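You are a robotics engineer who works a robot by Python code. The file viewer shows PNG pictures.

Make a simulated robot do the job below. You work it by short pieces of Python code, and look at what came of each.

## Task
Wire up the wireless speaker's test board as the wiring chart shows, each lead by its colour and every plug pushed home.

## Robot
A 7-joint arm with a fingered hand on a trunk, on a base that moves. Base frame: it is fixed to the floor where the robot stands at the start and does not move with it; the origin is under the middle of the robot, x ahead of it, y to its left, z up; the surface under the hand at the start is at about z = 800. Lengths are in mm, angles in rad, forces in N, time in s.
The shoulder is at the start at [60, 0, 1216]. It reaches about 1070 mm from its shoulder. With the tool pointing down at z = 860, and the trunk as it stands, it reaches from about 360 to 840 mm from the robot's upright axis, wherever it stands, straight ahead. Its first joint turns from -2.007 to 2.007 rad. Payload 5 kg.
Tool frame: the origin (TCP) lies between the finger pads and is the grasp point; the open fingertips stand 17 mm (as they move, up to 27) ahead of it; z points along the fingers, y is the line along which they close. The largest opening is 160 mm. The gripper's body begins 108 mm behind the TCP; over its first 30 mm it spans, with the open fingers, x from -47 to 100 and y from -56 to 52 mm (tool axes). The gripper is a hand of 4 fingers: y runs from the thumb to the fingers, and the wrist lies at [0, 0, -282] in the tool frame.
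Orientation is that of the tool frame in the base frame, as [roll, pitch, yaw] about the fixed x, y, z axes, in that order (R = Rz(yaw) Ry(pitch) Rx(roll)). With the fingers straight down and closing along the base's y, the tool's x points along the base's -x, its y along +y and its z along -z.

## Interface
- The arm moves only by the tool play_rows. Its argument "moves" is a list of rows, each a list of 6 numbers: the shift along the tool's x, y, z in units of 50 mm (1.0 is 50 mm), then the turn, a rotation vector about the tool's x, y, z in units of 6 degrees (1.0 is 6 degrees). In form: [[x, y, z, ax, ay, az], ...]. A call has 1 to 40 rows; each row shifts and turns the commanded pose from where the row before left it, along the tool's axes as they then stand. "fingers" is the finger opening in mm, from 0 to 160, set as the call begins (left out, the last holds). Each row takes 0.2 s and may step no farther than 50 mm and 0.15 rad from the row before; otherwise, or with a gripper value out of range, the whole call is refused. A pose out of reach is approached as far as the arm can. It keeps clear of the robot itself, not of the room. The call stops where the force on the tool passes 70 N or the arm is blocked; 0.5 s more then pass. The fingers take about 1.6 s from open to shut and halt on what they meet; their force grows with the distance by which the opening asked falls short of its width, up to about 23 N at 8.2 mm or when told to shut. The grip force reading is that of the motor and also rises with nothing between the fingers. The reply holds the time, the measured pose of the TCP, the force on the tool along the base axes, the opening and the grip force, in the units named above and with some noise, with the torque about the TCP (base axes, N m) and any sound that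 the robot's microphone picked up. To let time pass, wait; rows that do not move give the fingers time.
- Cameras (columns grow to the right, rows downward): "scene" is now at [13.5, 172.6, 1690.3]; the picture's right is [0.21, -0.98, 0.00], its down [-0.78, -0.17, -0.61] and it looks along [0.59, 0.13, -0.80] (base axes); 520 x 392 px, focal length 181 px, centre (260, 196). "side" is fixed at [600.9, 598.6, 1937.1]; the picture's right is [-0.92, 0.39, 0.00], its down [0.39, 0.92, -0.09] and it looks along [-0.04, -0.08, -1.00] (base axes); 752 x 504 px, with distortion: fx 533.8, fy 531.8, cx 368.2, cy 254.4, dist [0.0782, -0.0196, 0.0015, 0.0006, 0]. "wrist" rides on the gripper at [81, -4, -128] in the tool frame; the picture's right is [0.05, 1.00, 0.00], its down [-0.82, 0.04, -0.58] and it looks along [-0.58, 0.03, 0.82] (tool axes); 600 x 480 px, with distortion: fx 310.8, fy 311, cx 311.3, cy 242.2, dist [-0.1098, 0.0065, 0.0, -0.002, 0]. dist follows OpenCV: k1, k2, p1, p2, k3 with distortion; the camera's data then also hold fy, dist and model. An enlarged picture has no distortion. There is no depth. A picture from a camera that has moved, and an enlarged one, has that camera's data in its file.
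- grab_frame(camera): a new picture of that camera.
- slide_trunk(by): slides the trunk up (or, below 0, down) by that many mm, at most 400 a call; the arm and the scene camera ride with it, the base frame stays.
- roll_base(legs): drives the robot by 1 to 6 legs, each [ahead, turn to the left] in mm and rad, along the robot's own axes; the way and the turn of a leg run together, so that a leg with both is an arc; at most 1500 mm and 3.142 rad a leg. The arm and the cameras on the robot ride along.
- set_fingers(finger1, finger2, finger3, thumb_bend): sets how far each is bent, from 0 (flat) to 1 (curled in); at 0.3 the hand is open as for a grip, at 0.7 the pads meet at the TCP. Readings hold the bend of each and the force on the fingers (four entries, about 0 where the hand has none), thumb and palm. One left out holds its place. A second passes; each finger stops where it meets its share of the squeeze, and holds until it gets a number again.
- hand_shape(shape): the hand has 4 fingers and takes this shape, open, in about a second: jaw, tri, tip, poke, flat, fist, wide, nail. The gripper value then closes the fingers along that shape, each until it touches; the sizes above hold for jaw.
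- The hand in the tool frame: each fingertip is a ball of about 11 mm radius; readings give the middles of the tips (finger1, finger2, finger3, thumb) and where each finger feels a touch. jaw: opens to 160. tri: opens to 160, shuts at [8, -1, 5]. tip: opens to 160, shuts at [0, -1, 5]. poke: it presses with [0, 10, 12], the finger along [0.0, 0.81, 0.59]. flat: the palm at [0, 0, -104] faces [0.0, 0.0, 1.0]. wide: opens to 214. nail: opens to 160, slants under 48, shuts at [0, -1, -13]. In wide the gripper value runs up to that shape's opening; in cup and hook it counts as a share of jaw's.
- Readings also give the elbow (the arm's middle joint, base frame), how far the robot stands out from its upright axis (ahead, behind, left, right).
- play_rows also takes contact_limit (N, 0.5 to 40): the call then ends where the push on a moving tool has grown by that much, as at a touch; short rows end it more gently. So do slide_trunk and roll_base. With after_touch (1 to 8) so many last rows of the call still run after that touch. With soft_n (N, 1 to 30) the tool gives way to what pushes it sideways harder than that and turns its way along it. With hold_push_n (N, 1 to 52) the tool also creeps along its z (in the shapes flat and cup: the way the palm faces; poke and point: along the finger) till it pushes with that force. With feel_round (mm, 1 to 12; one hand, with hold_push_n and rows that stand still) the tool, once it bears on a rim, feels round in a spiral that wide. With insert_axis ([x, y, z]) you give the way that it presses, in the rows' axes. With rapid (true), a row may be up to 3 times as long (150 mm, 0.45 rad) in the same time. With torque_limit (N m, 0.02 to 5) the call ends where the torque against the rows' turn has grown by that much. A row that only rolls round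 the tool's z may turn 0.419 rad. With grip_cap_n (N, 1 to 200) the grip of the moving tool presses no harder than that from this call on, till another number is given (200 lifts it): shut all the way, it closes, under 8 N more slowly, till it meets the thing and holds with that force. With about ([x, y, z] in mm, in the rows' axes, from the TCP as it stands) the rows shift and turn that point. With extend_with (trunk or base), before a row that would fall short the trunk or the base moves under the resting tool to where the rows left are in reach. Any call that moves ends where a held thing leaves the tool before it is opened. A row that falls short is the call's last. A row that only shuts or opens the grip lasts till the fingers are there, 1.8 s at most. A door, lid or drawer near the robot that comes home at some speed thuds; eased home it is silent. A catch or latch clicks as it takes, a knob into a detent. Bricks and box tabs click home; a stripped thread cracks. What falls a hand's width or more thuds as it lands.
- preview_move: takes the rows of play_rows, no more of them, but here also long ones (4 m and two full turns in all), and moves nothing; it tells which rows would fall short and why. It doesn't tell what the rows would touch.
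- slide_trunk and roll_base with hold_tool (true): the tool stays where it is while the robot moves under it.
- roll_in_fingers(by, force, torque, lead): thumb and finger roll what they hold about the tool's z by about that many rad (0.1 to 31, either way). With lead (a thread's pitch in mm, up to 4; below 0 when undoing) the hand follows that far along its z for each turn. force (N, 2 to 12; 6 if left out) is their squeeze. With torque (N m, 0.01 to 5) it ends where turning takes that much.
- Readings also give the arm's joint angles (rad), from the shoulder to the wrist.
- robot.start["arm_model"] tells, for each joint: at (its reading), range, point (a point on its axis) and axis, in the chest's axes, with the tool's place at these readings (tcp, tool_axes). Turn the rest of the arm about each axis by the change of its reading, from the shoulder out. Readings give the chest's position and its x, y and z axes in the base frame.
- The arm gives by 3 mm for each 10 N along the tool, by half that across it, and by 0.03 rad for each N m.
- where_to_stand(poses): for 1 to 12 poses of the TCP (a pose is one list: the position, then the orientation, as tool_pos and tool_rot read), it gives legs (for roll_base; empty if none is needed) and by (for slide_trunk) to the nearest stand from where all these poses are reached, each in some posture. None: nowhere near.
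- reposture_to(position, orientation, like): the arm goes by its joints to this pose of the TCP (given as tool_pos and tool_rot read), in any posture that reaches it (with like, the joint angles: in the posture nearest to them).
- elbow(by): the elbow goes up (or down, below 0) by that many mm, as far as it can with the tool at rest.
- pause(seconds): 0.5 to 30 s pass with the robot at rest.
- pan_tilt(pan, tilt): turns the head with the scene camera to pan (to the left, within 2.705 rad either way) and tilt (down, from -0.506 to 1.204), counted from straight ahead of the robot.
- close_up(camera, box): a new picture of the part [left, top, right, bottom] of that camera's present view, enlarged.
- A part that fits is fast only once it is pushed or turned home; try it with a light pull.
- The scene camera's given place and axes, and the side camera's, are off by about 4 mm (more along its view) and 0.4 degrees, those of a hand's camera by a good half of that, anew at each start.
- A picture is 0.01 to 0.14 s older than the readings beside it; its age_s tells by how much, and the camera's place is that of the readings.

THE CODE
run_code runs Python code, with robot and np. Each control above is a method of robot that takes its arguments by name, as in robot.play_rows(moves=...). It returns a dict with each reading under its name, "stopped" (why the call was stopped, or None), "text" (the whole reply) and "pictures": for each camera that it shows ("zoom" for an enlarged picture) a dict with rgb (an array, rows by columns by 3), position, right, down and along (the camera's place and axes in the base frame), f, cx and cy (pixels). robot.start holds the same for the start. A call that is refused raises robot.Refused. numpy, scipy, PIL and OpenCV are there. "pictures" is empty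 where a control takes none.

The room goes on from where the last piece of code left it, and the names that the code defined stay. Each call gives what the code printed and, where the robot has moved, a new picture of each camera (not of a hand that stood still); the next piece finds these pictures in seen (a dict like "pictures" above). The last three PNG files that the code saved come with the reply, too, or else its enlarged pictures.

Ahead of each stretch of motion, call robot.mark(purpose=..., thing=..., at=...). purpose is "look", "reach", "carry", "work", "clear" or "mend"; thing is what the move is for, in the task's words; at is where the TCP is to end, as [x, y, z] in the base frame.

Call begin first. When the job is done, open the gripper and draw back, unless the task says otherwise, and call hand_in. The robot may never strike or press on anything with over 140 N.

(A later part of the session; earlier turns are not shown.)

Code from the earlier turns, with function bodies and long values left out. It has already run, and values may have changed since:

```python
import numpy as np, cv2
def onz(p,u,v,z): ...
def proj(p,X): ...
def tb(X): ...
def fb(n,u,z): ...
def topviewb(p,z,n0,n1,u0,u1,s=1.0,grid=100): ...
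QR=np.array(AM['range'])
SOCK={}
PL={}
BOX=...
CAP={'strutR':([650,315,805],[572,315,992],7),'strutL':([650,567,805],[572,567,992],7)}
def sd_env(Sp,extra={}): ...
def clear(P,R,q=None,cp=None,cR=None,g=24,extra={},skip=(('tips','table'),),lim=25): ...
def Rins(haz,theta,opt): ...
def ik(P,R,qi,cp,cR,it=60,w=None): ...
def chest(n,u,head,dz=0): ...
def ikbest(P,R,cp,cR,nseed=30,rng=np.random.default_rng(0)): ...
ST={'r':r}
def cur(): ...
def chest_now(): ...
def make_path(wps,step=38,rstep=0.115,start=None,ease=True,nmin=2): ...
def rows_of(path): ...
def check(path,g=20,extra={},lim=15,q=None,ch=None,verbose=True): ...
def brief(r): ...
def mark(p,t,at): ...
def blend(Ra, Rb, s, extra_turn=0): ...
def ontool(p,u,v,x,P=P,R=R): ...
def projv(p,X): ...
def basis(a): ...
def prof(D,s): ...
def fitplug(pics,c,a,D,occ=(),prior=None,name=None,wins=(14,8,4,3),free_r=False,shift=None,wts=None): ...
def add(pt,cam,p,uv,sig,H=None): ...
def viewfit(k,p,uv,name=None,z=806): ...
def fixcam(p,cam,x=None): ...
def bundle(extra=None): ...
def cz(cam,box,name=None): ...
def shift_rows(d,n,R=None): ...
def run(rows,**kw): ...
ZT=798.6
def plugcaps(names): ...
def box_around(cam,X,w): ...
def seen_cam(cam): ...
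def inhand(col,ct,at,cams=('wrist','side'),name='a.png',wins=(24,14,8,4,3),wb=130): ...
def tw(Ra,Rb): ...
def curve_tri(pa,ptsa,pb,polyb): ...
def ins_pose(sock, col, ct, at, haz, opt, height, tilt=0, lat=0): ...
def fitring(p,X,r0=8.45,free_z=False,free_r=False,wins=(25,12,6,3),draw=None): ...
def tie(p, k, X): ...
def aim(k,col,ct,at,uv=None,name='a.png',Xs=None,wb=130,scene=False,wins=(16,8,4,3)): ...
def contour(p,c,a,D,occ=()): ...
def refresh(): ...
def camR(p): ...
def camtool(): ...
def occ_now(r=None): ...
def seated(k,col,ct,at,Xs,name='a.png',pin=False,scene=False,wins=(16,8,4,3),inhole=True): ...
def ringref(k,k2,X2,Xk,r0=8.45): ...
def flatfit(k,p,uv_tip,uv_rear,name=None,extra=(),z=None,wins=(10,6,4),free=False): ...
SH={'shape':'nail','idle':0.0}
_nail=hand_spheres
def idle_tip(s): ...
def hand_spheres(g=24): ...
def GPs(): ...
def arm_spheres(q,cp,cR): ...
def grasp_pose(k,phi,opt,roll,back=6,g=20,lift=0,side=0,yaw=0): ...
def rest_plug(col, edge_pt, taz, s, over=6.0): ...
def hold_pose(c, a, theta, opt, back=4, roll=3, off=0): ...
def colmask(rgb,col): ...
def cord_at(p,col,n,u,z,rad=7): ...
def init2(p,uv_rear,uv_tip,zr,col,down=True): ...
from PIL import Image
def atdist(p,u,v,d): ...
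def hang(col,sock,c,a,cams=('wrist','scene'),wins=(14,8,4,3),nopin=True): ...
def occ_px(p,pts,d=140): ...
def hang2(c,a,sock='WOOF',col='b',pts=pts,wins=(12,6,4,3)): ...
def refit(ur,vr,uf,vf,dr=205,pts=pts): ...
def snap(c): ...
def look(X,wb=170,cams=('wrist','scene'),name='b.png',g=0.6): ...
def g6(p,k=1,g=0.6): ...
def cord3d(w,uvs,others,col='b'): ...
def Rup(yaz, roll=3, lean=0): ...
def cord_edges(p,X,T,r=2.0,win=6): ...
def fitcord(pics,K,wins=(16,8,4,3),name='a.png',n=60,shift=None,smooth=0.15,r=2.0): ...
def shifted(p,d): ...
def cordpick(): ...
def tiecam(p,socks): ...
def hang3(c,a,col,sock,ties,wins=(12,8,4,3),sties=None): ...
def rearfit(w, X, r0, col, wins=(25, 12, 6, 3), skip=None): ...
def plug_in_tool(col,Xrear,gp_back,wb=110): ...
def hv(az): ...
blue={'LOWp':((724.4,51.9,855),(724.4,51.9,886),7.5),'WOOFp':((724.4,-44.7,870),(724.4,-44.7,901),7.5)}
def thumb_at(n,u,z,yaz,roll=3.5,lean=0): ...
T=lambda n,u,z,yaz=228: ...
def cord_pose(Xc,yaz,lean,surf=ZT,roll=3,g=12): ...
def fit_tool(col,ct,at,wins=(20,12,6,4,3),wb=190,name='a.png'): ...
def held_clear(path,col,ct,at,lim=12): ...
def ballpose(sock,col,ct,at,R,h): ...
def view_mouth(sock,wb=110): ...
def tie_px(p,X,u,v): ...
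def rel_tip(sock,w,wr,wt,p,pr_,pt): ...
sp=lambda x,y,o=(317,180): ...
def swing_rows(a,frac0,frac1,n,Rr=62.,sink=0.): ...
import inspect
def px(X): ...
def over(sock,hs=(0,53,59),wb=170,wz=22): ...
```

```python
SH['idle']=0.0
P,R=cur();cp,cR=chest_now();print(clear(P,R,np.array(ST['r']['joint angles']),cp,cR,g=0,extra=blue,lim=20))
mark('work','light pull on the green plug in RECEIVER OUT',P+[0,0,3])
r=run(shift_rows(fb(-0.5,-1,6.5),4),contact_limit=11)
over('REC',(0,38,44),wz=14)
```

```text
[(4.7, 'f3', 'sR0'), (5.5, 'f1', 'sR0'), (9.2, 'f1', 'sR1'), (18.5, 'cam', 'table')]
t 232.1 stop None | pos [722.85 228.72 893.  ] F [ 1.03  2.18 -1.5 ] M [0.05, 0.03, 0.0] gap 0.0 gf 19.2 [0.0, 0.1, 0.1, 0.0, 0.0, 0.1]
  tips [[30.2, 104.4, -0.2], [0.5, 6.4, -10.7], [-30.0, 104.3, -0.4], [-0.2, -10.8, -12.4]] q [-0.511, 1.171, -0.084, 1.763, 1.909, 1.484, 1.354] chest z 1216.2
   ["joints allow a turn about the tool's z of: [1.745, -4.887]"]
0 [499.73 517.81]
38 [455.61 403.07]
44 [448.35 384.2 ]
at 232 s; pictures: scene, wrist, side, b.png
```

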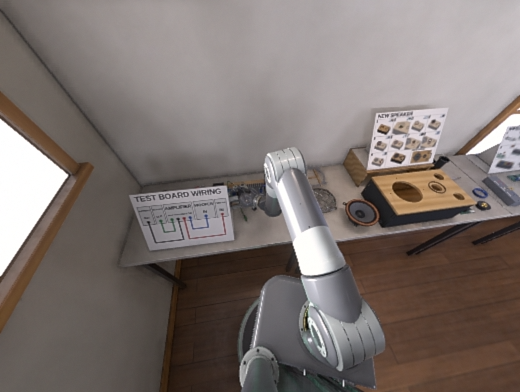

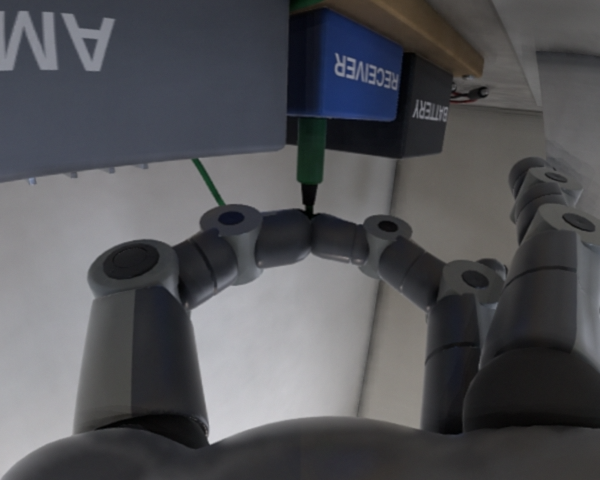

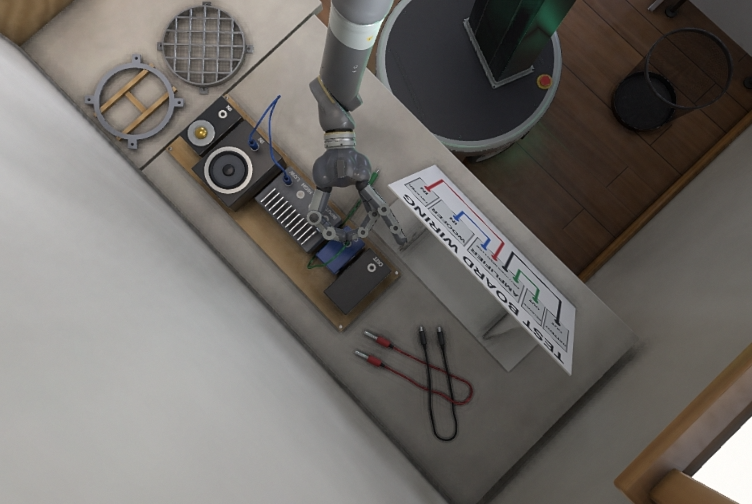

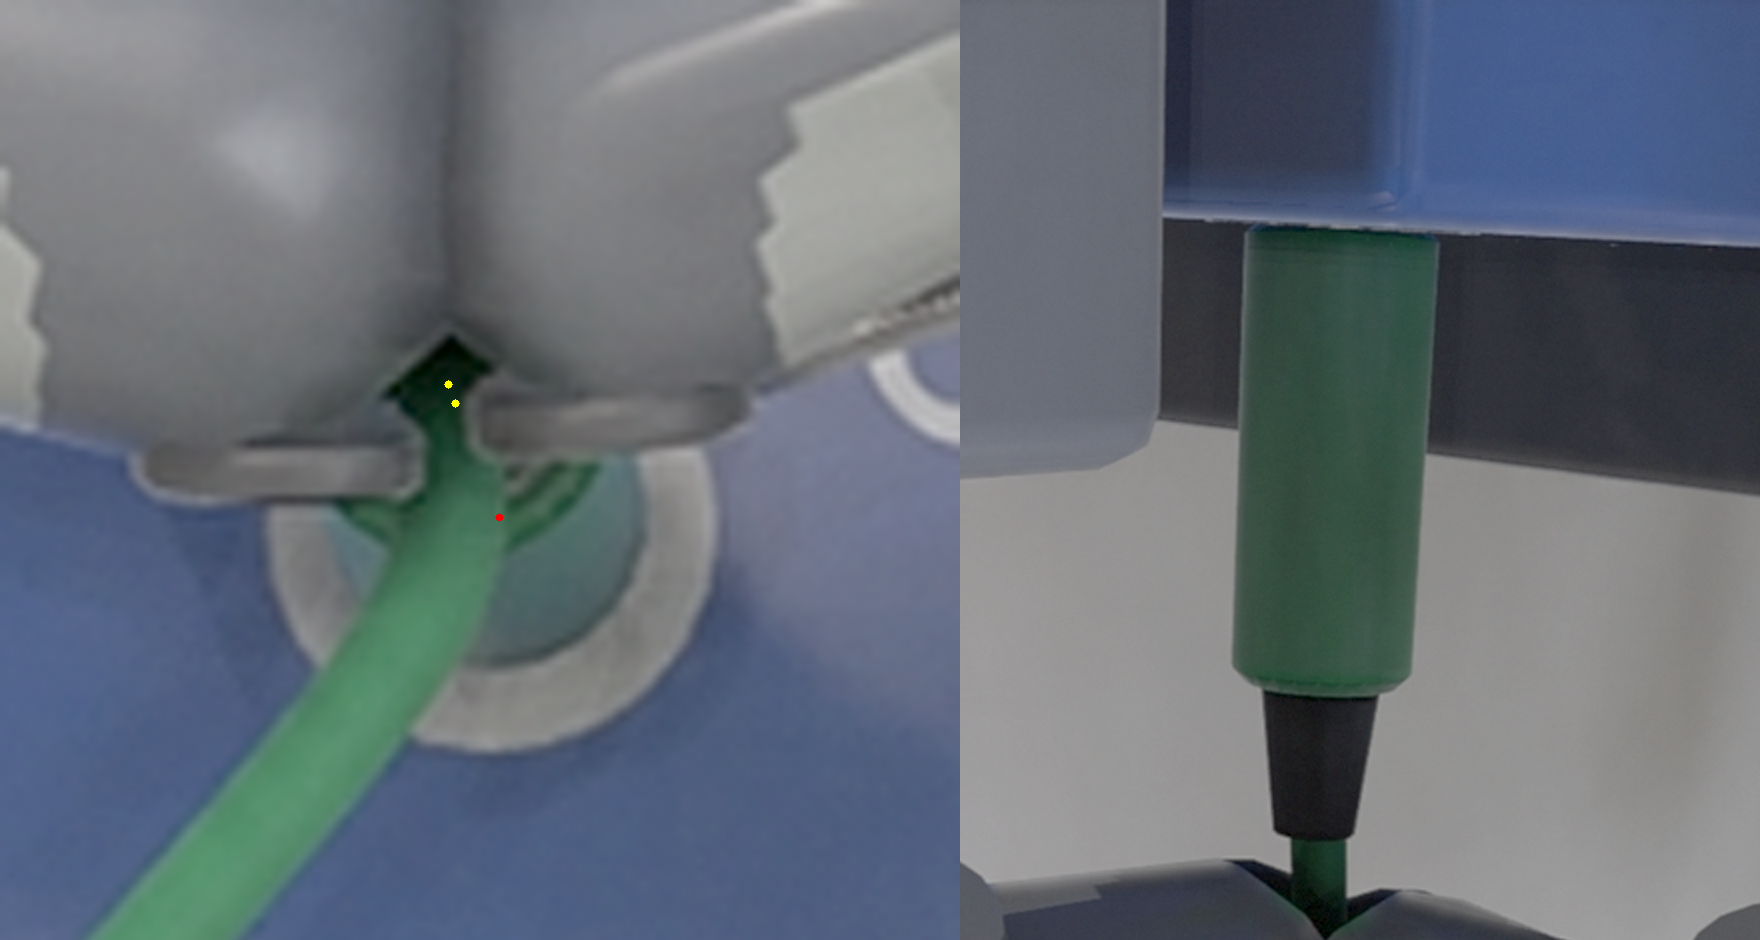

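```python
p=cz('side',box_around('side',fb(640,150,805),130));s=cz('scene',box_around('scene',fb(620,140,805),60))
Image.fromarray(g6(p,2)).save('a.png');Image.fromarray(g6(s,2)).save('s.png');ST['pics']=[p,s]
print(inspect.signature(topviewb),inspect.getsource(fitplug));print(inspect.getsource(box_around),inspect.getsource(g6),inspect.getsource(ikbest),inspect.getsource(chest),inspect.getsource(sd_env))
```

```text
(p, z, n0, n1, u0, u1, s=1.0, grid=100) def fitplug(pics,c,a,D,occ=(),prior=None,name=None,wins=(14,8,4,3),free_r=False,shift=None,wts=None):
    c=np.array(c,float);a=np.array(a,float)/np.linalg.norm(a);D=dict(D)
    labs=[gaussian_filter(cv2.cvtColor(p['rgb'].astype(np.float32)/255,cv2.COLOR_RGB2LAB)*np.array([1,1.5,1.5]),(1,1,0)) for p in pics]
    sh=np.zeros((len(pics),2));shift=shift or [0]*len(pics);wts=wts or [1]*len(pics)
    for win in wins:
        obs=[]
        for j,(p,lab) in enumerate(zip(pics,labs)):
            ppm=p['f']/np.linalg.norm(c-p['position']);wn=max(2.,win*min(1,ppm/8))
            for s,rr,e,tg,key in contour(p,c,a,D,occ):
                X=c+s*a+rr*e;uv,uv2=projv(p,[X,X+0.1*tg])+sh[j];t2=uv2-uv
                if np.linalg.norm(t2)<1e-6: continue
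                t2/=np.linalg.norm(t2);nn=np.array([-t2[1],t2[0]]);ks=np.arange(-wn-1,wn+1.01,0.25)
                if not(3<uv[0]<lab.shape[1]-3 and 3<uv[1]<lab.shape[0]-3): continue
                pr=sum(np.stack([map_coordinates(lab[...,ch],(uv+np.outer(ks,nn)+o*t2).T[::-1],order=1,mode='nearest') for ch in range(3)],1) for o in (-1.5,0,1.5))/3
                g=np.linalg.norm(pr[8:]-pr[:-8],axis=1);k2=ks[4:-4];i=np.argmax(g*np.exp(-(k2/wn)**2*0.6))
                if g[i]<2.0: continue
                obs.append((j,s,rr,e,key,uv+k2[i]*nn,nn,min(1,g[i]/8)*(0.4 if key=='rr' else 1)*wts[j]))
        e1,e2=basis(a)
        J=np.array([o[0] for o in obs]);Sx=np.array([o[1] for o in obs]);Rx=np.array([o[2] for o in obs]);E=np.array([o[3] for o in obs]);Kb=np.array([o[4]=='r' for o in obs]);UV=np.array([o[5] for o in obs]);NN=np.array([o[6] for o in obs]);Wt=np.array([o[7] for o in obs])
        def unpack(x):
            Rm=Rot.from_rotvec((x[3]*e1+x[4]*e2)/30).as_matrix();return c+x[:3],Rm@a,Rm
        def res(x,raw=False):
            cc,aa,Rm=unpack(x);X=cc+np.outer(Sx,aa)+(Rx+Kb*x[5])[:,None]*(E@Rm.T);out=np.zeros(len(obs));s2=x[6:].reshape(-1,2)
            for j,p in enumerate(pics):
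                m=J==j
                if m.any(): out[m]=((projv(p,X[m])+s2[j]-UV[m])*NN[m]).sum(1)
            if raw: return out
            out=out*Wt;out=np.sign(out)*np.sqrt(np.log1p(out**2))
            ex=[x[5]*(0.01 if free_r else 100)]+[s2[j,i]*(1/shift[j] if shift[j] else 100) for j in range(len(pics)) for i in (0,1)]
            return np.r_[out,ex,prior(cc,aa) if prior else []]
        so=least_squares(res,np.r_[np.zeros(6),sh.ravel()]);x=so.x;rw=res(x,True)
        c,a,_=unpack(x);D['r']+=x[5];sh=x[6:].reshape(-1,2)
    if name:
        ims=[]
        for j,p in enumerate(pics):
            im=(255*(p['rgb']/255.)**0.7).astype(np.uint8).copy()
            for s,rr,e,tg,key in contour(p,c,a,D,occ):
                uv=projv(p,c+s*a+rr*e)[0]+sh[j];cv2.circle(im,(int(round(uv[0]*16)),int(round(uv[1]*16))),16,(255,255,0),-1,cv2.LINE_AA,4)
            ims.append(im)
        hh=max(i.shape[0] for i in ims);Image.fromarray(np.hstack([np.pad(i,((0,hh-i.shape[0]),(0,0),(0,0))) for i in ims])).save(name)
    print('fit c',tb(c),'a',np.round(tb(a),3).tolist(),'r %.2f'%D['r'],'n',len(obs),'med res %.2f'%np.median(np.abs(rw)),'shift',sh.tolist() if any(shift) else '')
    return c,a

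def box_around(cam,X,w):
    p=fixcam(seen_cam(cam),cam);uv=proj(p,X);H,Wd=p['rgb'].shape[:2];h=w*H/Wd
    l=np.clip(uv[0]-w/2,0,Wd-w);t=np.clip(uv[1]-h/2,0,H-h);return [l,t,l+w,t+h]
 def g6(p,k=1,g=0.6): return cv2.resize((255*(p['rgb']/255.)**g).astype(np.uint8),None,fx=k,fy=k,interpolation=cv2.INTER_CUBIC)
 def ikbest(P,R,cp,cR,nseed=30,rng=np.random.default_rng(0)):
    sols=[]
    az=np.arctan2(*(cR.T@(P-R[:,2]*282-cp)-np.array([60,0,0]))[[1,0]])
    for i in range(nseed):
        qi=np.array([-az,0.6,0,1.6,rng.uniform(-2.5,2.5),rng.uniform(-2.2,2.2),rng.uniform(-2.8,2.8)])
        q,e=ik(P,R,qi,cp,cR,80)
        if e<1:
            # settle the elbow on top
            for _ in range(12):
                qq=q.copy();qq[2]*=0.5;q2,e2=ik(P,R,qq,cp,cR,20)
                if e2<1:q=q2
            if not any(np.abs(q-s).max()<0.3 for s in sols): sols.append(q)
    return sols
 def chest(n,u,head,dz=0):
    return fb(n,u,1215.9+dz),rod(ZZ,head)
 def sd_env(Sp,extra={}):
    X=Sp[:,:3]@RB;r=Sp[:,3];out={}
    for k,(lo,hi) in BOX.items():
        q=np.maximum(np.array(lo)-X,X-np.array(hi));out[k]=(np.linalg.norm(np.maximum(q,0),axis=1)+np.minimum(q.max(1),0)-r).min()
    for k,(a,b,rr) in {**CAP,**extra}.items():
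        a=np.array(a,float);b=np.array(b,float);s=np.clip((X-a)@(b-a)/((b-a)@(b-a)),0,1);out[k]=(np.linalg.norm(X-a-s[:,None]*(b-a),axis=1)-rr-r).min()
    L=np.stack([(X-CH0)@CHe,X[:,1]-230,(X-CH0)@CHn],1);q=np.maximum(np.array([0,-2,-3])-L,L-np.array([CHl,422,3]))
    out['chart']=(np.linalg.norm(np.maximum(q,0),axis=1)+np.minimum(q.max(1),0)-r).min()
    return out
at 232 s; pictures: a.png, s.png
```

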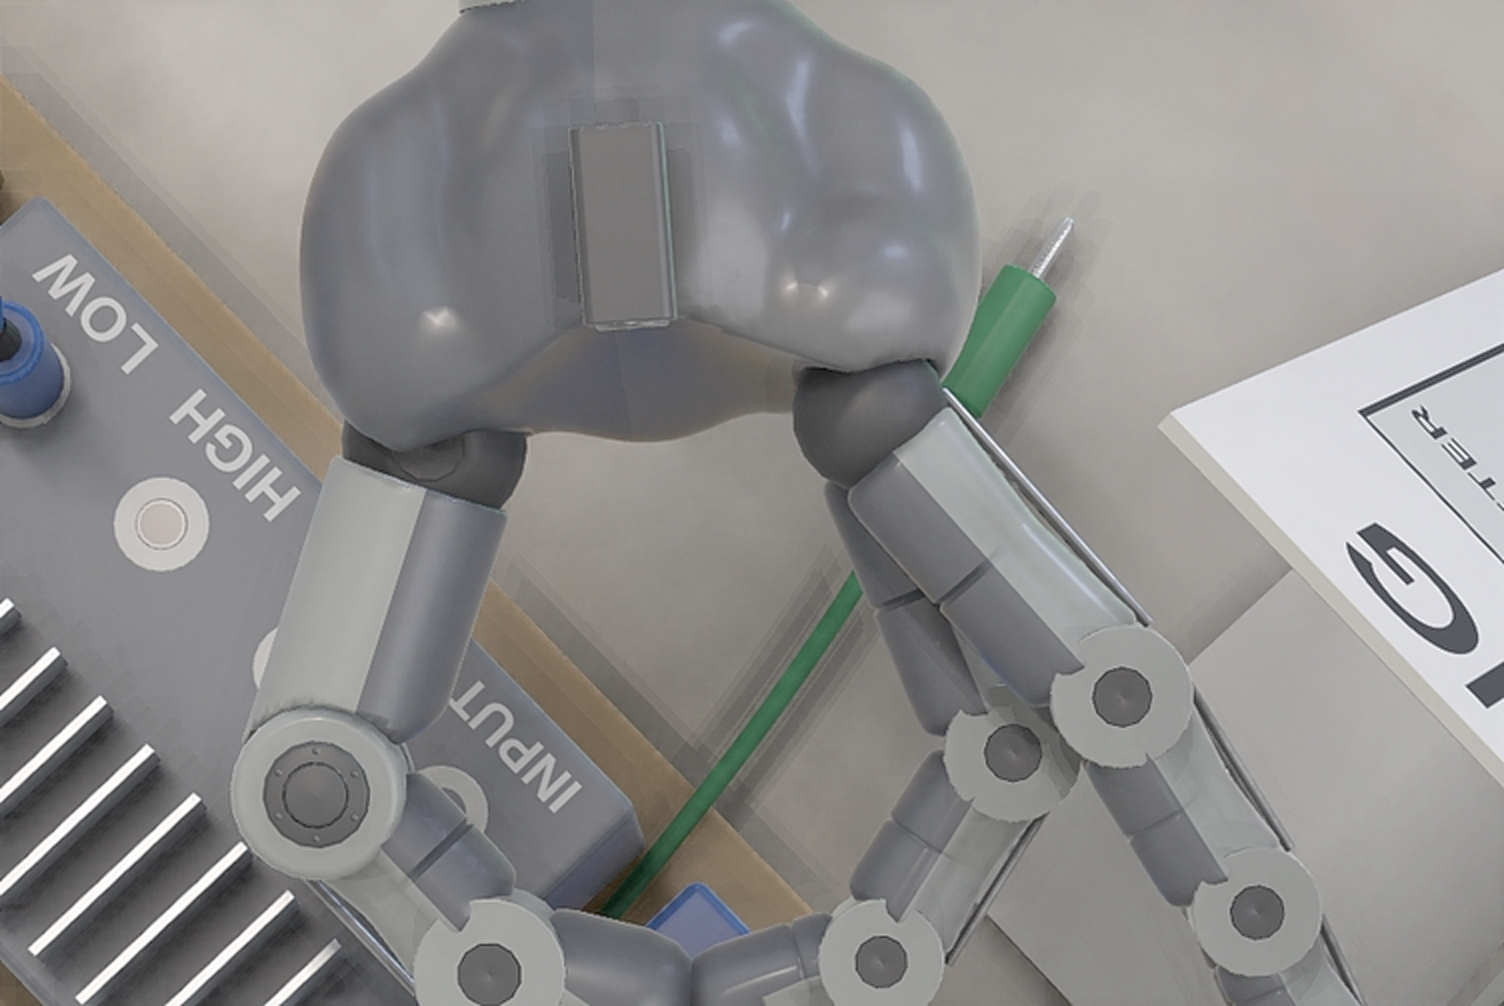

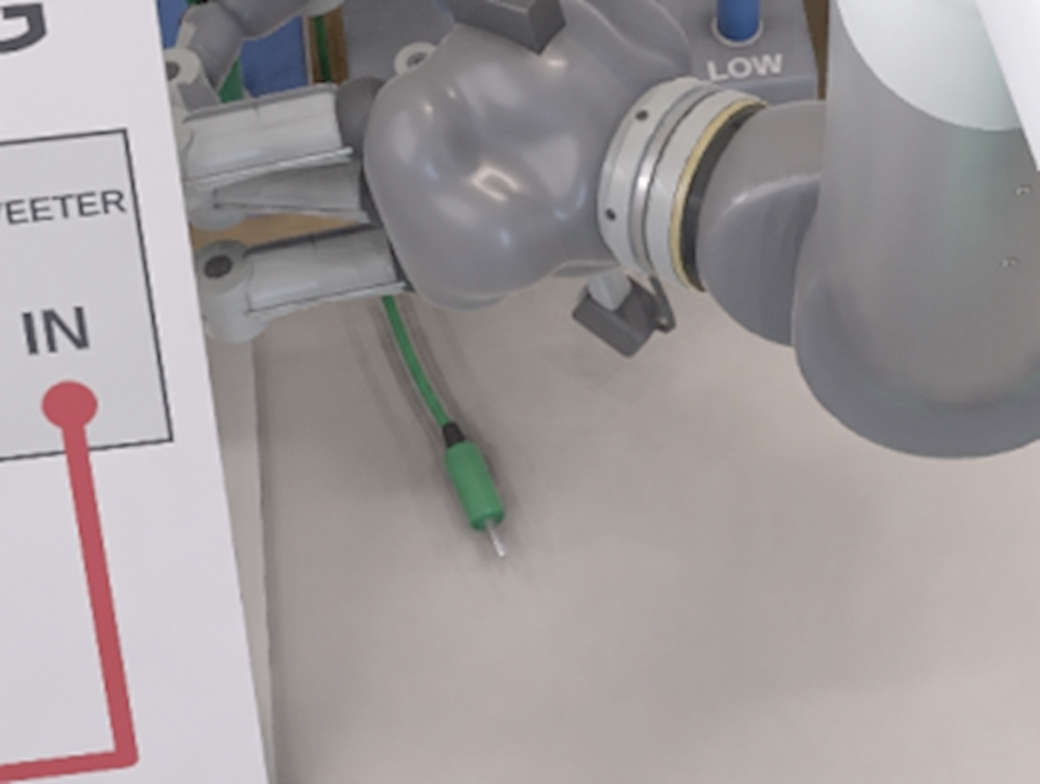

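```python
p,s=ST['pics']
z=ZT+6
t_=onz(p,536,109,z);f_=onz(p,514.5,140,z);print(tb(t_),tb(f_))
a=(t_-f_)/np.linalg.norm(t_-f_);PL['g2']=dict(c=f_-14*a,t=a);print(tb(PL['g2']['c']),np.degrees(np.arctan2(*tb(a)[[1,0]]))%360)
for uv in((430,290),(400,332),(355,397),(330,427)): print(tb(onz(p,*uv,808)))
print({k:v for k,v in BOX.items()});print(CAP);print(blue)
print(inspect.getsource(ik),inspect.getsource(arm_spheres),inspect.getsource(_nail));print(QR)
```

```text
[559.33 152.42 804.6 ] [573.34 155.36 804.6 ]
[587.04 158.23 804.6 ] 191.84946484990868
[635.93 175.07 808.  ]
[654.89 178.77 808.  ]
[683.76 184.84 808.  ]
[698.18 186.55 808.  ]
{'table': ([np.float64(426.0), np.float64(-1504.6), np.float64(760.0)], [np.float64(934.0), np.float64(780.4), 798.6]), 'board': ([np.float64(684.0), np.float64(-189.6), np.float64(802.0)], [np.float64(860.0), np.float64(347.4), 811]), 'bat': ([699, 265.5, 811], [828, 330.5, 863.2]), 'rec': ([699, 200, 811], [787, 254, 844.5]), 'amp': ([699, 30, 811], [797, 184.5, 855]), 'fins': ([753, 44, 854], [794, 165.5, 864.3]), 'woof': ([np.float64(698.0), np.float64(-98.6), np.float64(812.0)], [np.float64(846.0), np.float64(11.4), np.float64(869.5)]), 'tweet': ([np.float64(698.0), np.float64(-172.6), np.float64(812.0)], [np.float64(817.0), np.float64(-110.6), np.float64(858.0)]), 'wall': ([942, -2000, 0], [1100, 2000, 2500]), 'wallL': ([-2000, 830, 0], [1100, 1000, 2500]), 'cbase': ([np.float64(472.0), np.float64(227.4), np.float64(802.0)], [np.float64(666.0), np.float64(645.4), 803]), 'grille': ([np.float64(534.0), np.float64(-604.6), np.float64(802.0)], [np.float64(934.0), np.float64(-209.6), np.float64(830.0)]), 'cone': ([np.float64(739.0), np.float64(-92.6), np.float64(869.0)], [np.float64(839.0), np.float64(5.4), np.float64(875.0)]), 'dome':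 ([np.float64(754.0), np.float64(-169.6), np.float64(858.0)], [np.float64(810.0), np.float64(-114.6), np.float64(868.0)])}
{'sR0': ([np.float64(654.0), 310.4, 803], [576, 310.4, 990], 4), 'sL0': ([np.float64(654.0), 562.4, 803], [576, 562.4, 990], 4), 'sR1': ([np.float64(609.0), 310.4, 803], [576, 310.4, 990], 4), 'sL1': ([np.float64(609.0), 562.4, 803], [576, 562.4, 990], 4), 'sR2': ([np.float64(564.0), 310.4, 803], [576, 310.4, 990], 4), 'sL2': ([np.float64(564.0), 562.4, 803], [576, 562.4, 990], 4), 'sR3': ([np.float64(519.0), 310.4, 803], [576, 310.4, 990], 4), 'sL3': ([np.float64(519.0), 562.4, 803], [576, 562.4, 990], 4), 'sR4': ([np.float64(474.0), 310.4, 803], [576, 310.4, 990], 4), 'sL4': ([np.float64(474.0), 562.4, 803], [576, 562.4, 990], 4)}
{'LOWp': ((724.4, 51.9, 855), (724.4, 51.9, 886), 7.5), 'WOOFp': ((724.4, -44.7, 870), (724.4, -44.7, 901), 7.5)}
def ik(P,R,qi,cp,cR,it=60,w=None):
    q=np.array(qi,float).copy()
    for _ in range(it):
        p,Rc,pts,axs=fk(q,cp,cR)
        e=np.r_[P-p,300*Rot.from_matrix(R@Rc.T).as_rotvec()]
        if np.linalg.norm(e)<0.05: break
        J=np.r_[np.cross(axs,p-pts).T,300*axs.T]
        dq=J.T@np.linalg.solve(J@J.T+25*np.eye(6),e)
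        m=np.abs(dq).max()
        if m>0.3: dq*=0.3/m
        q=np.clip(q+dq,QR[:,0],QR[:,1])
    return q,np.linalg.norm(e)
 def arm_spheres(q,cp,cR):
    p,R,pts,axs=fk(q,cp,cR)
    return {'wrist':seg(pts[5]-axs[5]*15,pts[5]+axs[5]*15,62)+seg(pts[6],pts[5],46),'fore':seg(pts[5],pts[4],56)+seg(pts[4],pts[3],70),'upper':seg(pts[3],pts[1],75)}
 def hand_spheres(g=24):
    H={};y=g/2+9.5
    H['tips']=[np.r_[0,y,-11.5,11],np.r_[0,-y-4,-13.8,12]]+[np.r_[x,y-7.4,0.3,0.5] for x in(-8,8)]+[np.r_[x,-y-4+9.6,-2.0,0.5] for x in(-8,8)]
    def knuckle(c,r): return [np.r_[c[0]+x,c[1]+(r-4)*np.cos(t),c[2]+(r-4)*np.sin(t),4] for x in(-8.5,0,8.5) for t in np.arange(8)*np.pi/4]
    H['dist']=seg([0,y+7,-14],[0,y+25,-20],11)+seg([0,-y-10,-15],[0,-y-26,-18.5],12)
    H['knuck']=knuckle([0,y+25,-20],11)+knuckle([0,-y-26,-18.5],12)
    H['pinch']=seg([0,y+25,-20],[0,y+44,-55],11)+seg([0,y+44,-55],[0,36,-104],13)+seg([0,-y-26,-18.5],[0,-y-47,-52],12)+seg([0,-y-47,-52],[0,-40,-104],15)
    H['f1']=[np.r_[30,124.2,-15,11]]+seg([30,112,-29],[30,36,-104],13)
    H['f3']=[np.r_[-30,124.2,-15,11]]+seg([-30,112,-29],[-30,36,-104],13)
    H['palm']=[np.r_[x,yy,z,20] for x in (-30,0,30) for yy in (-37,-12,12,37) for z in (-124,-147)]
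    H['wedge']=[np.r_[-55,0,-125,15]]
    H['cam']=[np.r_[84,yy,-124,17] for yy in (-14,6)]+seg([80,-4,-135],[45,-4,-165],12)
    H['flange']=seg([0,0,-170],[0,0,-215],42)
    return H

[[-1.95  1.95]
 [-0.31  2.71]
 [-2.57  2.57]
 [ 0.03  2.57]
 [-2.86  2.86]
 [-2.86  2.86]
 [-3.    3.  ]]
at 232 s; pictures: none, as the robot has not moved
```

```python
cp,cR=chest_now()
seated=dict(blue);seated['RECp']=((724.4,226.8,844),(724.4,226.8,876),6.2)
seated['bl1']=((724.4,51.9,890),(700,20,930),3);seated['bl2']=((700,20,930),(600,-60,890),3)
Xc=fb(621.5,167.5,801.5)
SH['shape']='nail'
for yaz,lean,roll in [(102,0,4),(102,-15,6),(102,-25,8),(112,-15,6),(125,-15,6),(282,0,3),(282,15,5)]:
    SH['idle']=0;P,R=cord_pose(Xc,yaz,lean,roll=roll)
    print('pick',yaz,lean,roll,tb(P),'wrist',tb(P-282*R[:,2]))
    for q in ikbest(P,R,cp,cR,14): print('   ',q,clear(P,R,q,cp,cR,g=13,extra=seated,lim=14))
for haz,th_ in [(200,75),(215,75),(230,75),(240,75)]:
    R=Rins(haz,th_,'P');P=SOCK['INPUT']+[0,0,45];print('ins',haz,th_)
    for q in ikbest(P,R,cp,cR,14): print('   ',q,clear(P,R,q,cp,cR,g=0,extra=seated,lim=20))
```

```text
-1.76  2.47] [(-0.5, 'knuck', 'table'), (1.3, 'dist', 'table'), (2.2, 'pinch', 'table'), (6.2, 'f3', 'cbase'), (8.1, 'f3', 'sR0'), (10.2, 'f3', 'sR1'), (10.6, 'f3', 'table')]
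    [-0.61  1.32  0.02  0.95 -2.55 -1.57  1.99] [(-0.5, 'knuck', 'table'), (1.3, 'dist', 'table'), (2.2, 'pinch', 'table'), (6.2, 'f3', 'cbase'), (8.1, 'f3', 'sR0'), (10.2, 'f3', 'sR1'), (10.6, 'f3', 'table')]
pick 112 -15 6 [620.11 168.87 800.6 ] wrist [ 698.45  169.82 1071.5 ]
    [-0.59  1.18  0.09  1.21 -0.35  1.21 -2.01] [(0.4, 'f3', 'sR1'), (1.5, 'knuck', 'table'), (1.7, 'dist', 'table'), (3.4, 'pinch', 'table'), (6.3, 'f3', 'cbase'), (10.7, 'f3', 'table')]
    [-0.66  1.17 -0.02  1.21 -2.69 -1.21  1.73] [(0.4, 'f3', 'sR1'), (1.5, 'knuck', 'table'), (1.7, 'dist', 'table'), (3.4, 'pinch', 'table'), (6.3, 'f3', 'cbase'), (10.7, 'f3', 'table')]
    [-1.22  2.09 -1.98  1.21  1.04  2.64  3.  ] [(-14.3, 'fore', 'chart'), (0.4, 'f3', 'sR1'), (1.5, 'knuck', 'table'), (1.7, 'dist', 'table'), (3.4, 'pinch', 'table'), (6.3, 'f3', 'cbase'), (10.7, 'f3', 'table')]
    [-0.27  1.3   0.68  1.21  2.86 -1.34  2.19] [(0.4, 'f3', 'sR1'), (1.5, 'knuck', 'table'), (1.7, 'dist', 'table'), (3.4, 'pinch', 'table'), (6.3, 'f3', 'cbase'), (10.7, 'f3', 'table')]
pick 125 -15 6 [619.83 168.52 800.6 ] wrist [ 695.95  187.06 1071.5 ]
    [-1.29  1.92 -1.7   1.19  0.98  2.27  3.  ] [(-33.8, 'fore', 'chart'), (1.5, 'knuck', 'table'), (1.7, 'dist', 'table'), (3.4, 'pinch', 'table'), (6.3, 'f3', 'cbase'), (10.1, 'f3', 'sR2'), (10.7, 'f3', 'table')]
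    [-0.32  1.29  0.64  1.19  2.86 -1.37  2.  ] [(1.5, 'knuck', 'table'), (1.7, 'dist', 'table'), (3.4, 'pinch', 'table'), (6.3, 'f3', 'cbase'), (9.2, 'wrist', 'chart'), (10.1, 'f3', 'sR2'), (10.7, 'f3', 'table')]
    [-0.7   1.18 -0.04  1.19 -2.73 -1.23  1.56] [(1.5, 'knuck', 'table'), (1.7, 'dist', 'table'), (3.4, 'pinch', 'table'), (6.3, 'f3', 'cbase'), (10.1, 'f3', 'sR2'), (10.3, 'wrist', 'chart'), (10.7, 'f3', 'table')]
    [-0.67  1.18  0.01  1.19 -0.33  1.23 -2.23] [(1.5, 'knuck', 'table'), (1.7, 'dist', 'table'), (3.4, 'pinch', 'table'), (6.3, 'f3', 'cbase'), (10.1, 'f3', 'sR2'), (10.7, 'f3', 'table'), (12.4, 'wrist', 'chart')]
pick 282 0 3 [621.84 165.88 798.98] wrist [ 618.78  180.32 1080.59]
    [-0.67  1.02  0.04  1.54 -0.34  0.69  1.65] [(-26.0, 'wrist', 'chart'), (-7.4, 'fore', 'chart'), (0.9, 'f1', 'board'), (2.0, 'dist', 'table'), (4.7, 'knuck', 'table'), (4.7, 'pinch', 'table'), (10.0, 'knuck', 'cbase'), (10.9, 'f1', 'table'), (10.9, 'f3', 'table'), (11.1, 'dist', 'cbase'), (11.1, 'pinch', 'cbase'), (11.2, 'f1', 'amp'), (13.6, 'flange', 'chart')]
    [-0.79  1.02 -0.13  1.54 -2.86 -0.69 -1.32] [(-22.3, 'wrist', 'chart'), (-7.4, 'fore', 'chart'), (0.9, 'f1', 'board'), (2.0, 'dist', 'table'), (4.7, 'knuck', 'table'), (4.7, 'pinch', 'table'), (10.0, 'knuck', 'cbase'), (10.9, 'f1', 'table'), (10.9, 'f3', 'table'), (11.1, 'dist', 'cbase'), (11.1, 'pinch', 'cbase'), (11.2, 'f1', 'amp'), (13.6, 'flange', 'chart')]
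    [-0.52  1.04  0.26  1.54  2.86 -0.74 -0.91] [(-18.3, 'wrist', 'chart'), (-7.4, 'fore', 'chart'), (0.9, 'f1', 'board'), (2.0, 'dist', 'table'), (4.7, 'knuck', 'table'), (4.7, 'pinch', 'table'), (10.0, 'knuck', 'cbase'), (10.9, 'f1', 'table'), (10.9, 'f3', 'table'), (11.1, 'dist', 'cbase'), (11.1, 'pinch', 'cbase'), (11.2, 'f1', 'amp'), (13.6, 'flange', 'chart')]
    [-0.82  1.02 -0.16  1.54 -0.03  0.69  1.43] [(-26.7, 'wrist', 'chart'), (-7.4, 'fore', 'chart'), (0.9, 'f1', 'board'), (2.0, 'dist', 'table'), (4.7, 'knuck', 'table'), (4.7, 'pinch', 'table'), (10.0, 'knuck', 'cbase'), (10.9, 'f1', 'table'), (10.9, 'f3', 'table'), (11.1, 'dist', 'cbase'), (11.1, 'pinch', 'cbase'), (11.2, 'f1', 'amp'), (13.6, 'flange', 'chart')]
pick 282 15 5 [621.1  165.63 800.75] wrist [ 687.56  204.03 1072.1 ]
    [-0.74  1.17 -0.06  1.21 -0.33  1.21  1.38] [(-2.1, 'f1', 'board'), (-0.7, 'wrist', 'chart'), (1.6, 'fore', 'chart'), (2.3, 'dist', 'table'), (2.4, 'knuck', 'table'), (3.3, 'cam', 'RECp'), (4.3, 'pinch', 'table'), (5.9, 'f1', 'amp'), (8.6, 'knuck', 'cbase'), (8.7, 'f1', 'table'), (9.8, 'dist', 'cbase'), (9.8, 'pinch', 'cbase')]
    [-0.39  1.26  0.56  1.21  2.86 -1.34 -0.69] [(-5.6, 'wrist', 'chart'), (-2.1, 'f1', 'board'), (2.3, 'dist', 'table'), (2.4, 'knuck', 'table'), (3.3, 'cam', 'RECp'), (4.3, 'pinch', 'table'), (5.9, 'f1', 'amp'), (8.6, 'knuck', 'cbase'), (8.7, 'f1', 'table'), (9.6, 'fore', 'chart'), (9.8, 'dist', 'cbase'), (9.8, 'pinch', 'cbase')]
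    [-0.76  1.18 -0.1   1.21 -2.76 -1.21 -1.12] [(-3.7, 'wrist', 'chart'), (-2.1, 'f1', 'board'), (0.9, 'fore', 'chart'), (2.3, 'dist', 'table'), (2.4, 'knuck', 'table'), (3.3, 'cam', 'RECp'), (4.3, 'pinch', 'table'), (5.9, 'f1', 'amp'), (8.6, 'knuck', 'cbase'), (8.7, 'f1', 'table'), (9.8, 'dist', 'cbase'), (9.8, 'pinch', 'cbase')]
ins 200 75
    [-0.64  1.08 -0.07  2.    0.31 -1.49 -1.06] []
ins 215 75
    [-0.38  1.09  0.04  1.93 -0.18 -1.41 -1.13] []
    [ 0.68  1.99  1.23  1.93 -0.06 -0.46  3.  ] []
    [-0.42  1.09 -0.    1.93  2.16  1.43  1.23] []
ins 230 75
    [-0.27  1.13  0.05  1.78 -0.63 -1.35 -1.01] [(7.6, 'palm', 'bl2'), (11.7, 'palm', 'bl1'), (15.4, 'pinch', 'bl1'), (17.8, 'pinch', 'LOWp')]
    [ 0.65  1.87  1.22  1.78 -0.55  0.   -2.97] [(7.6, 'palm', 'bl2'), (11.7, 'palm', 'bl1'), (15.4, 'pinch', 'bl1'), (17.8, 'pinch', 'LOWp')]
    [0.63 1.82 1.18 1.78 1.55 0.06 1.22] [(7.6, 'palm', 'bl2'), (11.7, 'palm', 'bl1'), (15.4, 'pinch', 'bl1'), (17.8, 'pinch', 'LOWp')]
    [-0.61  1.18 -0.35  1.78 -0.31 -1.67 -0.69] [(7.6, 'palm', 'bl2'), (11.7, 'palm', 'bl1'), (15.4, 'pinch', 'bl1'), (17.8, 'pinch', 'LOWp')]
    [ 0.65  1.87  1.22  1.78 -2.84 -0.   -0.68] [(7.6, 'palm', 'bl2'), (11.7, 'palm', 'bl1'), (15.4, 'pinch', 'bl1'), (17.8, 'pinch', 'LOWp')]
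    [ 0.65  1.87  1.22  1.78 -0.18  0.    2.94] [(7.6, 'palm', 'bl2'), (11.7, 'palm', 'bl1'), (15.4, 'pinch', 'bl1'), (17.8, 'pinch', 'LOWp')]
    [-0.19  1.14  0.14  1.78  1.73  1.28  1.36] [(7.6, 'palm', 'bl2'), (11.7, 'palm', 'bl1'), (15.4, 'pinch', 'bl1'), (17.8, 'pinch', 'LOWp')]
ins 240 75
    [-0.38  1.18 -0.16  1.64 -0.71 -1.54 -0.75] [(-9.2, 'palm', 'bl2'), (-6.5, 'palm', 'bl1'), (-1.1, 'flange', 'bl2'), (3.4, 'wrist', 'bl2'), (6.3, 'pinch', 'bl1'), (13.7, 'palm', 'LOWp'), (14.3, 'flange', 'bl1'), (16.1, 'cam', 'amp'), (16.2, 'pinch', 'LOWp'), (16.9, 'cam', 'bl2'), (16.9, 'pinch', 'bl2'), (19.4, 'palm', 'woof')]
    [ 0.65  1.98  1.35  1.64 -0.84  0.39 -3.  ] [(-9.2, 'palm', 'bl2'), (-6.5, 'palm', 'bl1'), (-1.1, 'flange', 'bl2'), (3.4, 'wrist', 'bl2'), (6.3, 'pinch', 'bl1'), (13.7, 'palm', 'LOWp'), (14.3, 'flange', 'bl1'), (16.1, 'cam', 'amp'), (16.2, 'pinch', 'LOWp'), (16.9, 'cam', 'bl2'), (16.9, 'pinch', 'bl2'), (19.4, 'palm', 'woof')]
    [ 0.62  1.88  1.27  1.64  2.86 -0.33  0.03] [(-9.2, 'palm', 'bl2'), (-6.5, 'palm', 'bl1'), (-1.1, 'flange', 'bl2'), (3.4, 'wrist', 'bl2'), (6.3, 'pinch', 'bl1'), (13.7, 'palm', 'LOWp'), (14.3, 'flange', 'bl1'), (16.1, 'cam', 'amp'), (16.2, 'pinch', 'LOWp'), (16.9, 'cam', 'bl2'), (16.9, 'pinch', 'bl2'), (19.4, 'palm', 'woof')]
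    [-0.25  1.17  0.01  1.64  1.49  1.4   1.5 ] [(-9.2, 'palm', 'bl2'), (-6.5, 'palm', 'bl1'), (-1.1, 'flange', 'bl2'), (3.4, 'wrist', 'bl2'), (6.3, 'pinch', 'bl1'), (13.7, 'palm', 'LOWp'), (14.3, 'flange', 'bl1'), (16.1, 'cam', 'amp'), (16.2, 'pinch', 'LOWp'), (16.9, 'cam', 'bl2'), (16.9, 'pinch', 'bl2'), (19.4, 'palm', 'woof')]
    [0.55 1.69 1.1  1.64 0.41 0.35 2.3 ] [(-9.2, 'palm', 'bl2'), (-6.5, 'palm', 'bl1'), (-1.1, 'flange', 'bl2'), (3.4, 'wrist', 'bl2'), (6.3, 'pinch', 'bl1'), (13.7, 'palm', 'LOWp'), (14.3, 'flange', 'bl1'), (16.1, 'cam', 'amp'), (16.2, 'pinch', 'LOWp'), (16.9, 'cam', 'bl2'), (16.9, 'pinch', 'bl2'), (19.4, 'palm', 'woof')]
    [ 0.39  1.46  0.84  1.64 -1.79 -0.59 -1.07] [(-9.2, 'palm', 'bl2'), (-6.5, 'palm', 'bl1'), (-1.1, 'flange', 'bl2'), (3.4, 'wrist', 'bl2'), (6.3, 'pinch', 'bl1'), (13.7, 'palm', 'LOWp'), (14.3, 'flange', 'bl1'), (16.1, 'cam', 'amp'), (16.2, 'pinch', 'LOWp'), (16.9, 'cam', 'bl2'), (16.9, 'pinch', 'bl2'), (19.4, 'palm', 'woof')]
at 232 s; pictures: none, as the robot has not moved
```

```python
P,R=cur();P1=P-R[:,2]*62+[0,0,14]
path=make_path([(P1,R)],step=22);SH['idle']=0
check(path,g=16,extra=seated,lim=12)
mark('clear','green plug in RECEIVER OUT',P1)
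r=run([[0]*6]+rows_of(path),fingers=16)
p=cz('side',box_around('side',fb(700,130,830),260));s=cz('scene',box_around('scene',fb(700,130,850),100))
Image.fromarray(g6(p,2)).save('a.png');Image.fromarray(g6(s,2)).save('s.png');ST['pics']=[p,s]
```

```text
rows 6 q end [-0.45  1.07 -0.11  1.93  1.81  1.58  1.28] 
 near: [(5.2, 0, ('f3', 'sR0')), (6.4, 0, ('f1', 'sR0')), (7.2, 0, ('tips', 'RECp')), (8.5, 6, ('f3', 'chart')), (9.1, 0, ('f1', 'sR1'))]
t 234.7 stop None | pos [684.69 180.35 921.8 ] F [-0.02  0.22 -0.9 ] M [0.0, -0.03, 0.03] gap 16.4 gf 0.0 [0.0, 0.0, 0.0, 0.1, 0.0, 0.0]
  tips [[29.9, 125.2, -14.7], [0.5, 19.2, -11.8], [-30.2, 124.9, -15.2], [0.3, -20.4, -14.1]] q [-0.445, 1.075, -0.113, 1.932, 1.796, 1.587, 1.278] chest z 1216.7
   ["joints allow a turn about the tool's z of: [1.745, -4.887]"]
at 235 s; pictures: scene, wrist, side, a.png, s.png
```

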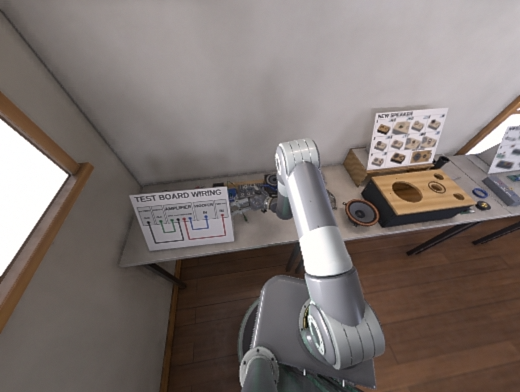

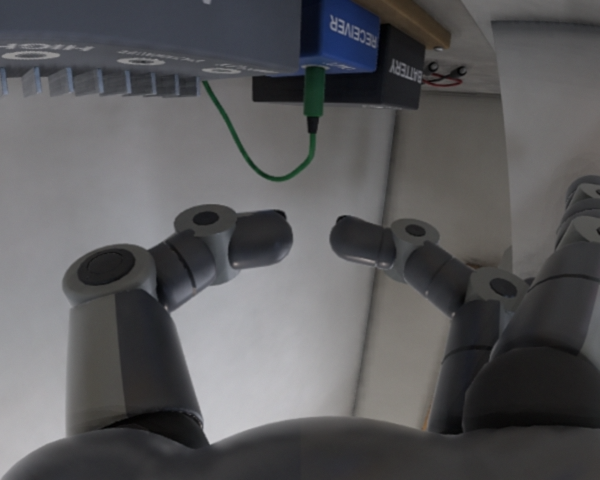

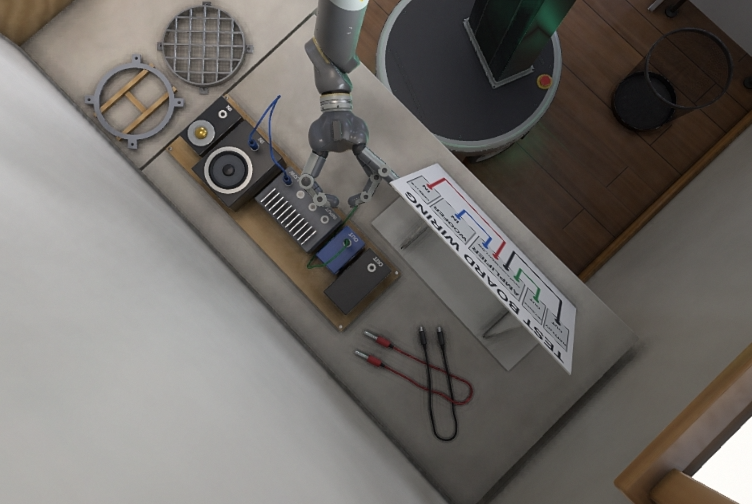

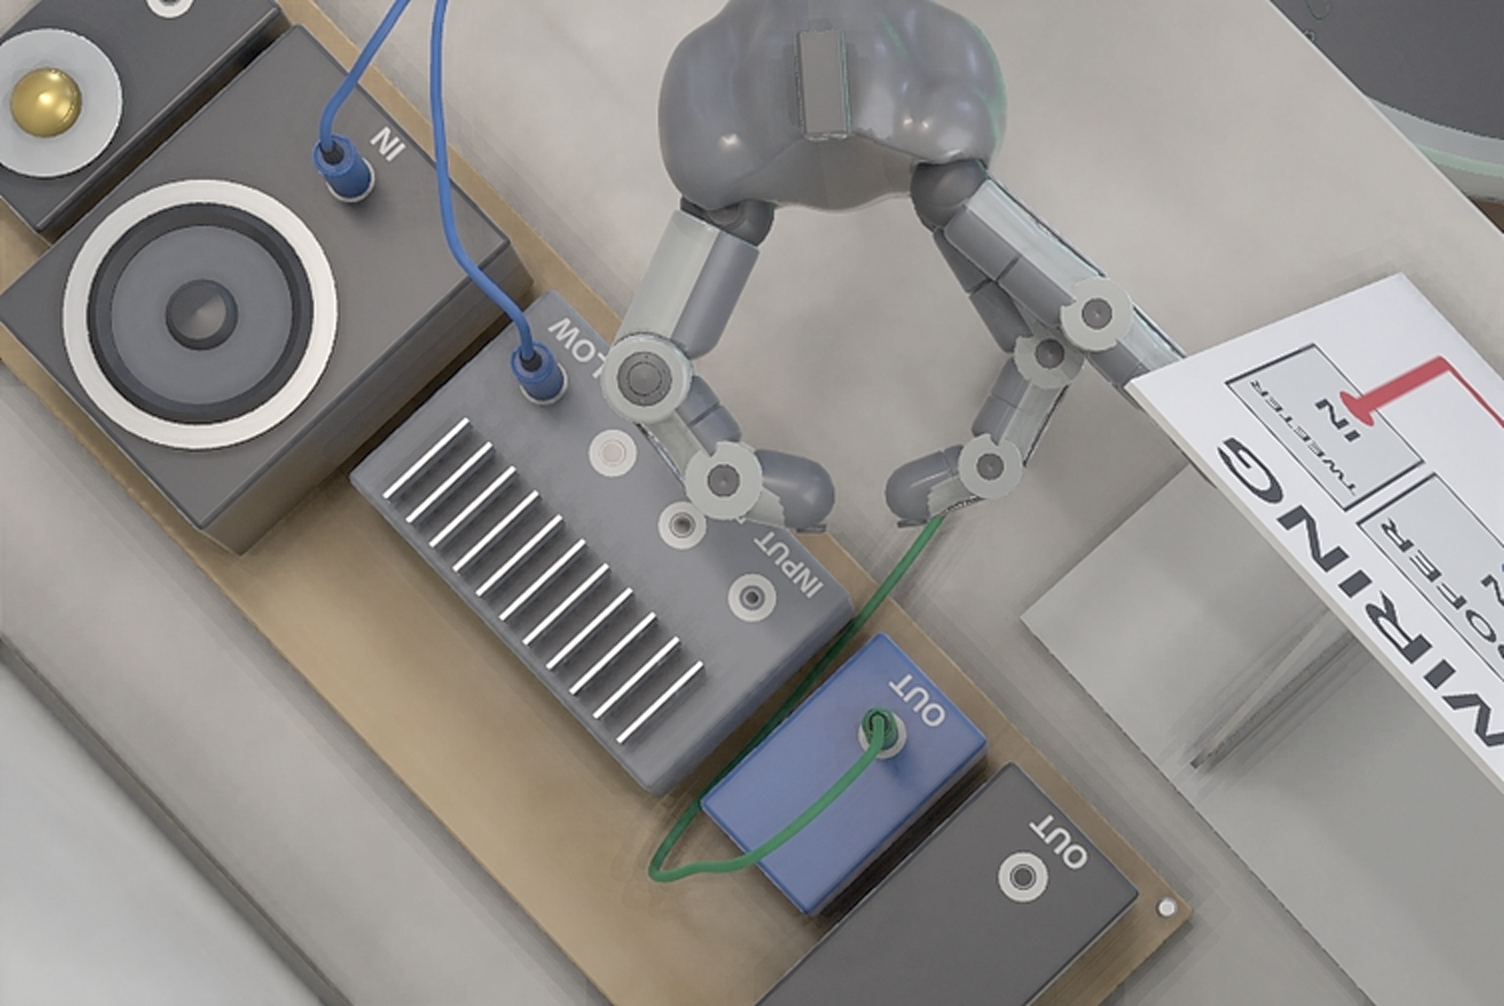

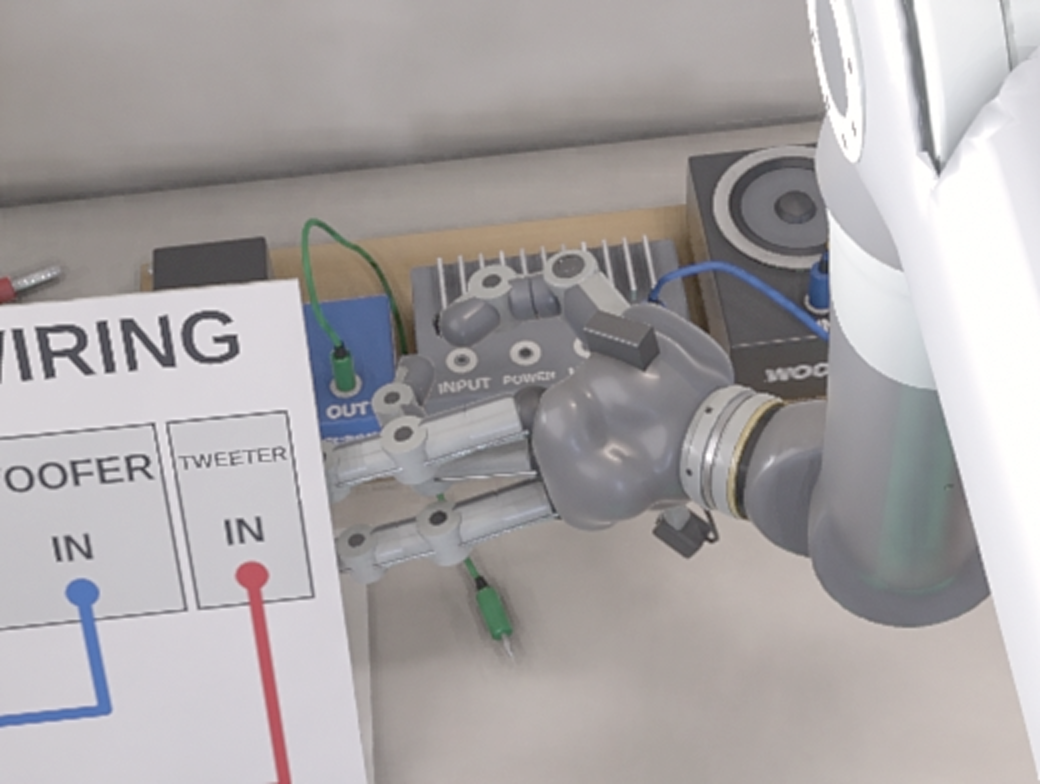

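```python
s0=robot.start['pictures']['side']['rgb'];s1=seen['side']['rgb']
def crop(im): return cv2.resize(im[140:390,350:600],None,fx=3.5,fy=3.5,interpolation=cv2.INTER_CUBIC)
Image.fromarray(np.hstack([crop(s0),crop(s1)])).save('a.png')
g0=cv2.cvtColor(s0,cv2.COLOR_RGB2GRAY).astype(np.float32);g1=cv2.cvtColor(s1,cv2.COLOR_RGB2GRAY).astype(np.float32)
def shiftat(g0,g1,x,y,h=12,m=8):
    T=g0[y-h:y+h,x-h:x+h];S=g1[y-h-m:y+h+m,x-h-m:x+h+m];T=cv2.resize(T,None,fx=5,fy=5,interpolation=cv2.INTER_CUBIC);S=cv2.resize(S,None,fx=5,fy=5,interpolation=cv2.INTER_CUBIC)
    r=cv2.matchTemplate(S,T,cv2.TM_CCOEFF_NORMED);j,i=np.unravel_index(r.argmax(),r.shape);return (i/5-m,j/5-m,round(float(r.max()),2))
for nm,(x,y) in dict(title_R=(415,205),botR=(436,175),botL=(570,312),topL=(562,360),footL=(510,362),strutL=(490,333),bat=(372,268)).items(): print(nm,shiftat(g0,g1,x,y))
r=ST['r'];print(r['text'][-900:])
P,R=cur();print(tb(P+R@[-30,125,-15]),tb(P+R@[30,125,-15]))
```

```text
title_R (np.float64(2.0), np.float64(-2.5999999999999996), 0.9)
botR (np.float64(2.0), np.float64(-1.7999999999999998), 0.97)
botL (np.float64(0.40000000000000036), np.float64(0.0), 0.99)
topL (np.float64(0.0), np.float64(-0.7999999999999998), 0.99)
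footL (np.float64(-0.20000000000000018), np.float64(-0.7999999999999998), 0.99)
strutL (np.float64(0.1999999999999993), np.float64(-1.0), 0.97)
bat (np.float64(0.0), np.float64(0.0), 1.0)
time: 234.7
tool_pos: [577.4, 409.8, 921.8]
tool_rot: [3.128, 1.344, -1.925]
wrist_force: [-0.1, 0.2, -0.9]
moment: [0.0, -0.03, 0.03]
finger_gap: 16.4
gripper_force: 0.0
shape: nail
bend: [0.02, 0.71, 0.01, 0.57]
finger forces: [0.0, 0.0, 0.0, 0.1, 0.0, 0.0]
fingertips: [[29.9, 125.2, -14.7], [0.5, 19.2, -11.8], [-30.2, 124.9, -15.2], [0.3, -20.4, -14.1]]
joint angles: [-0.445, 1.075, -0.113, 1.932, 1.796, 1.587, 1.278]
elbow: [386.3, 150.7, 1367.3]
joints allow a turn about the tool's z of: [1.745, -4.887]
trunk travel left (down, up): [-826.0, 164.0]
robot x, y, heading: [1.1, 2.2, 0.002]
stands out: [646.0, 302.0, 459.0, 345.0]
chest position: [-1.4, -0.6, 1216.7]
chest axes: [[1.0, 0.0, -0.0001], [0.0, 1.0, -0.0001], [0.0001, 0.0001, 1.0]]
head pan, tilt: [0.209, 0.92]
[584.14 254.86 954.79] [575.3  244.66 896.32]
at 235 s; pictures: a.png
```

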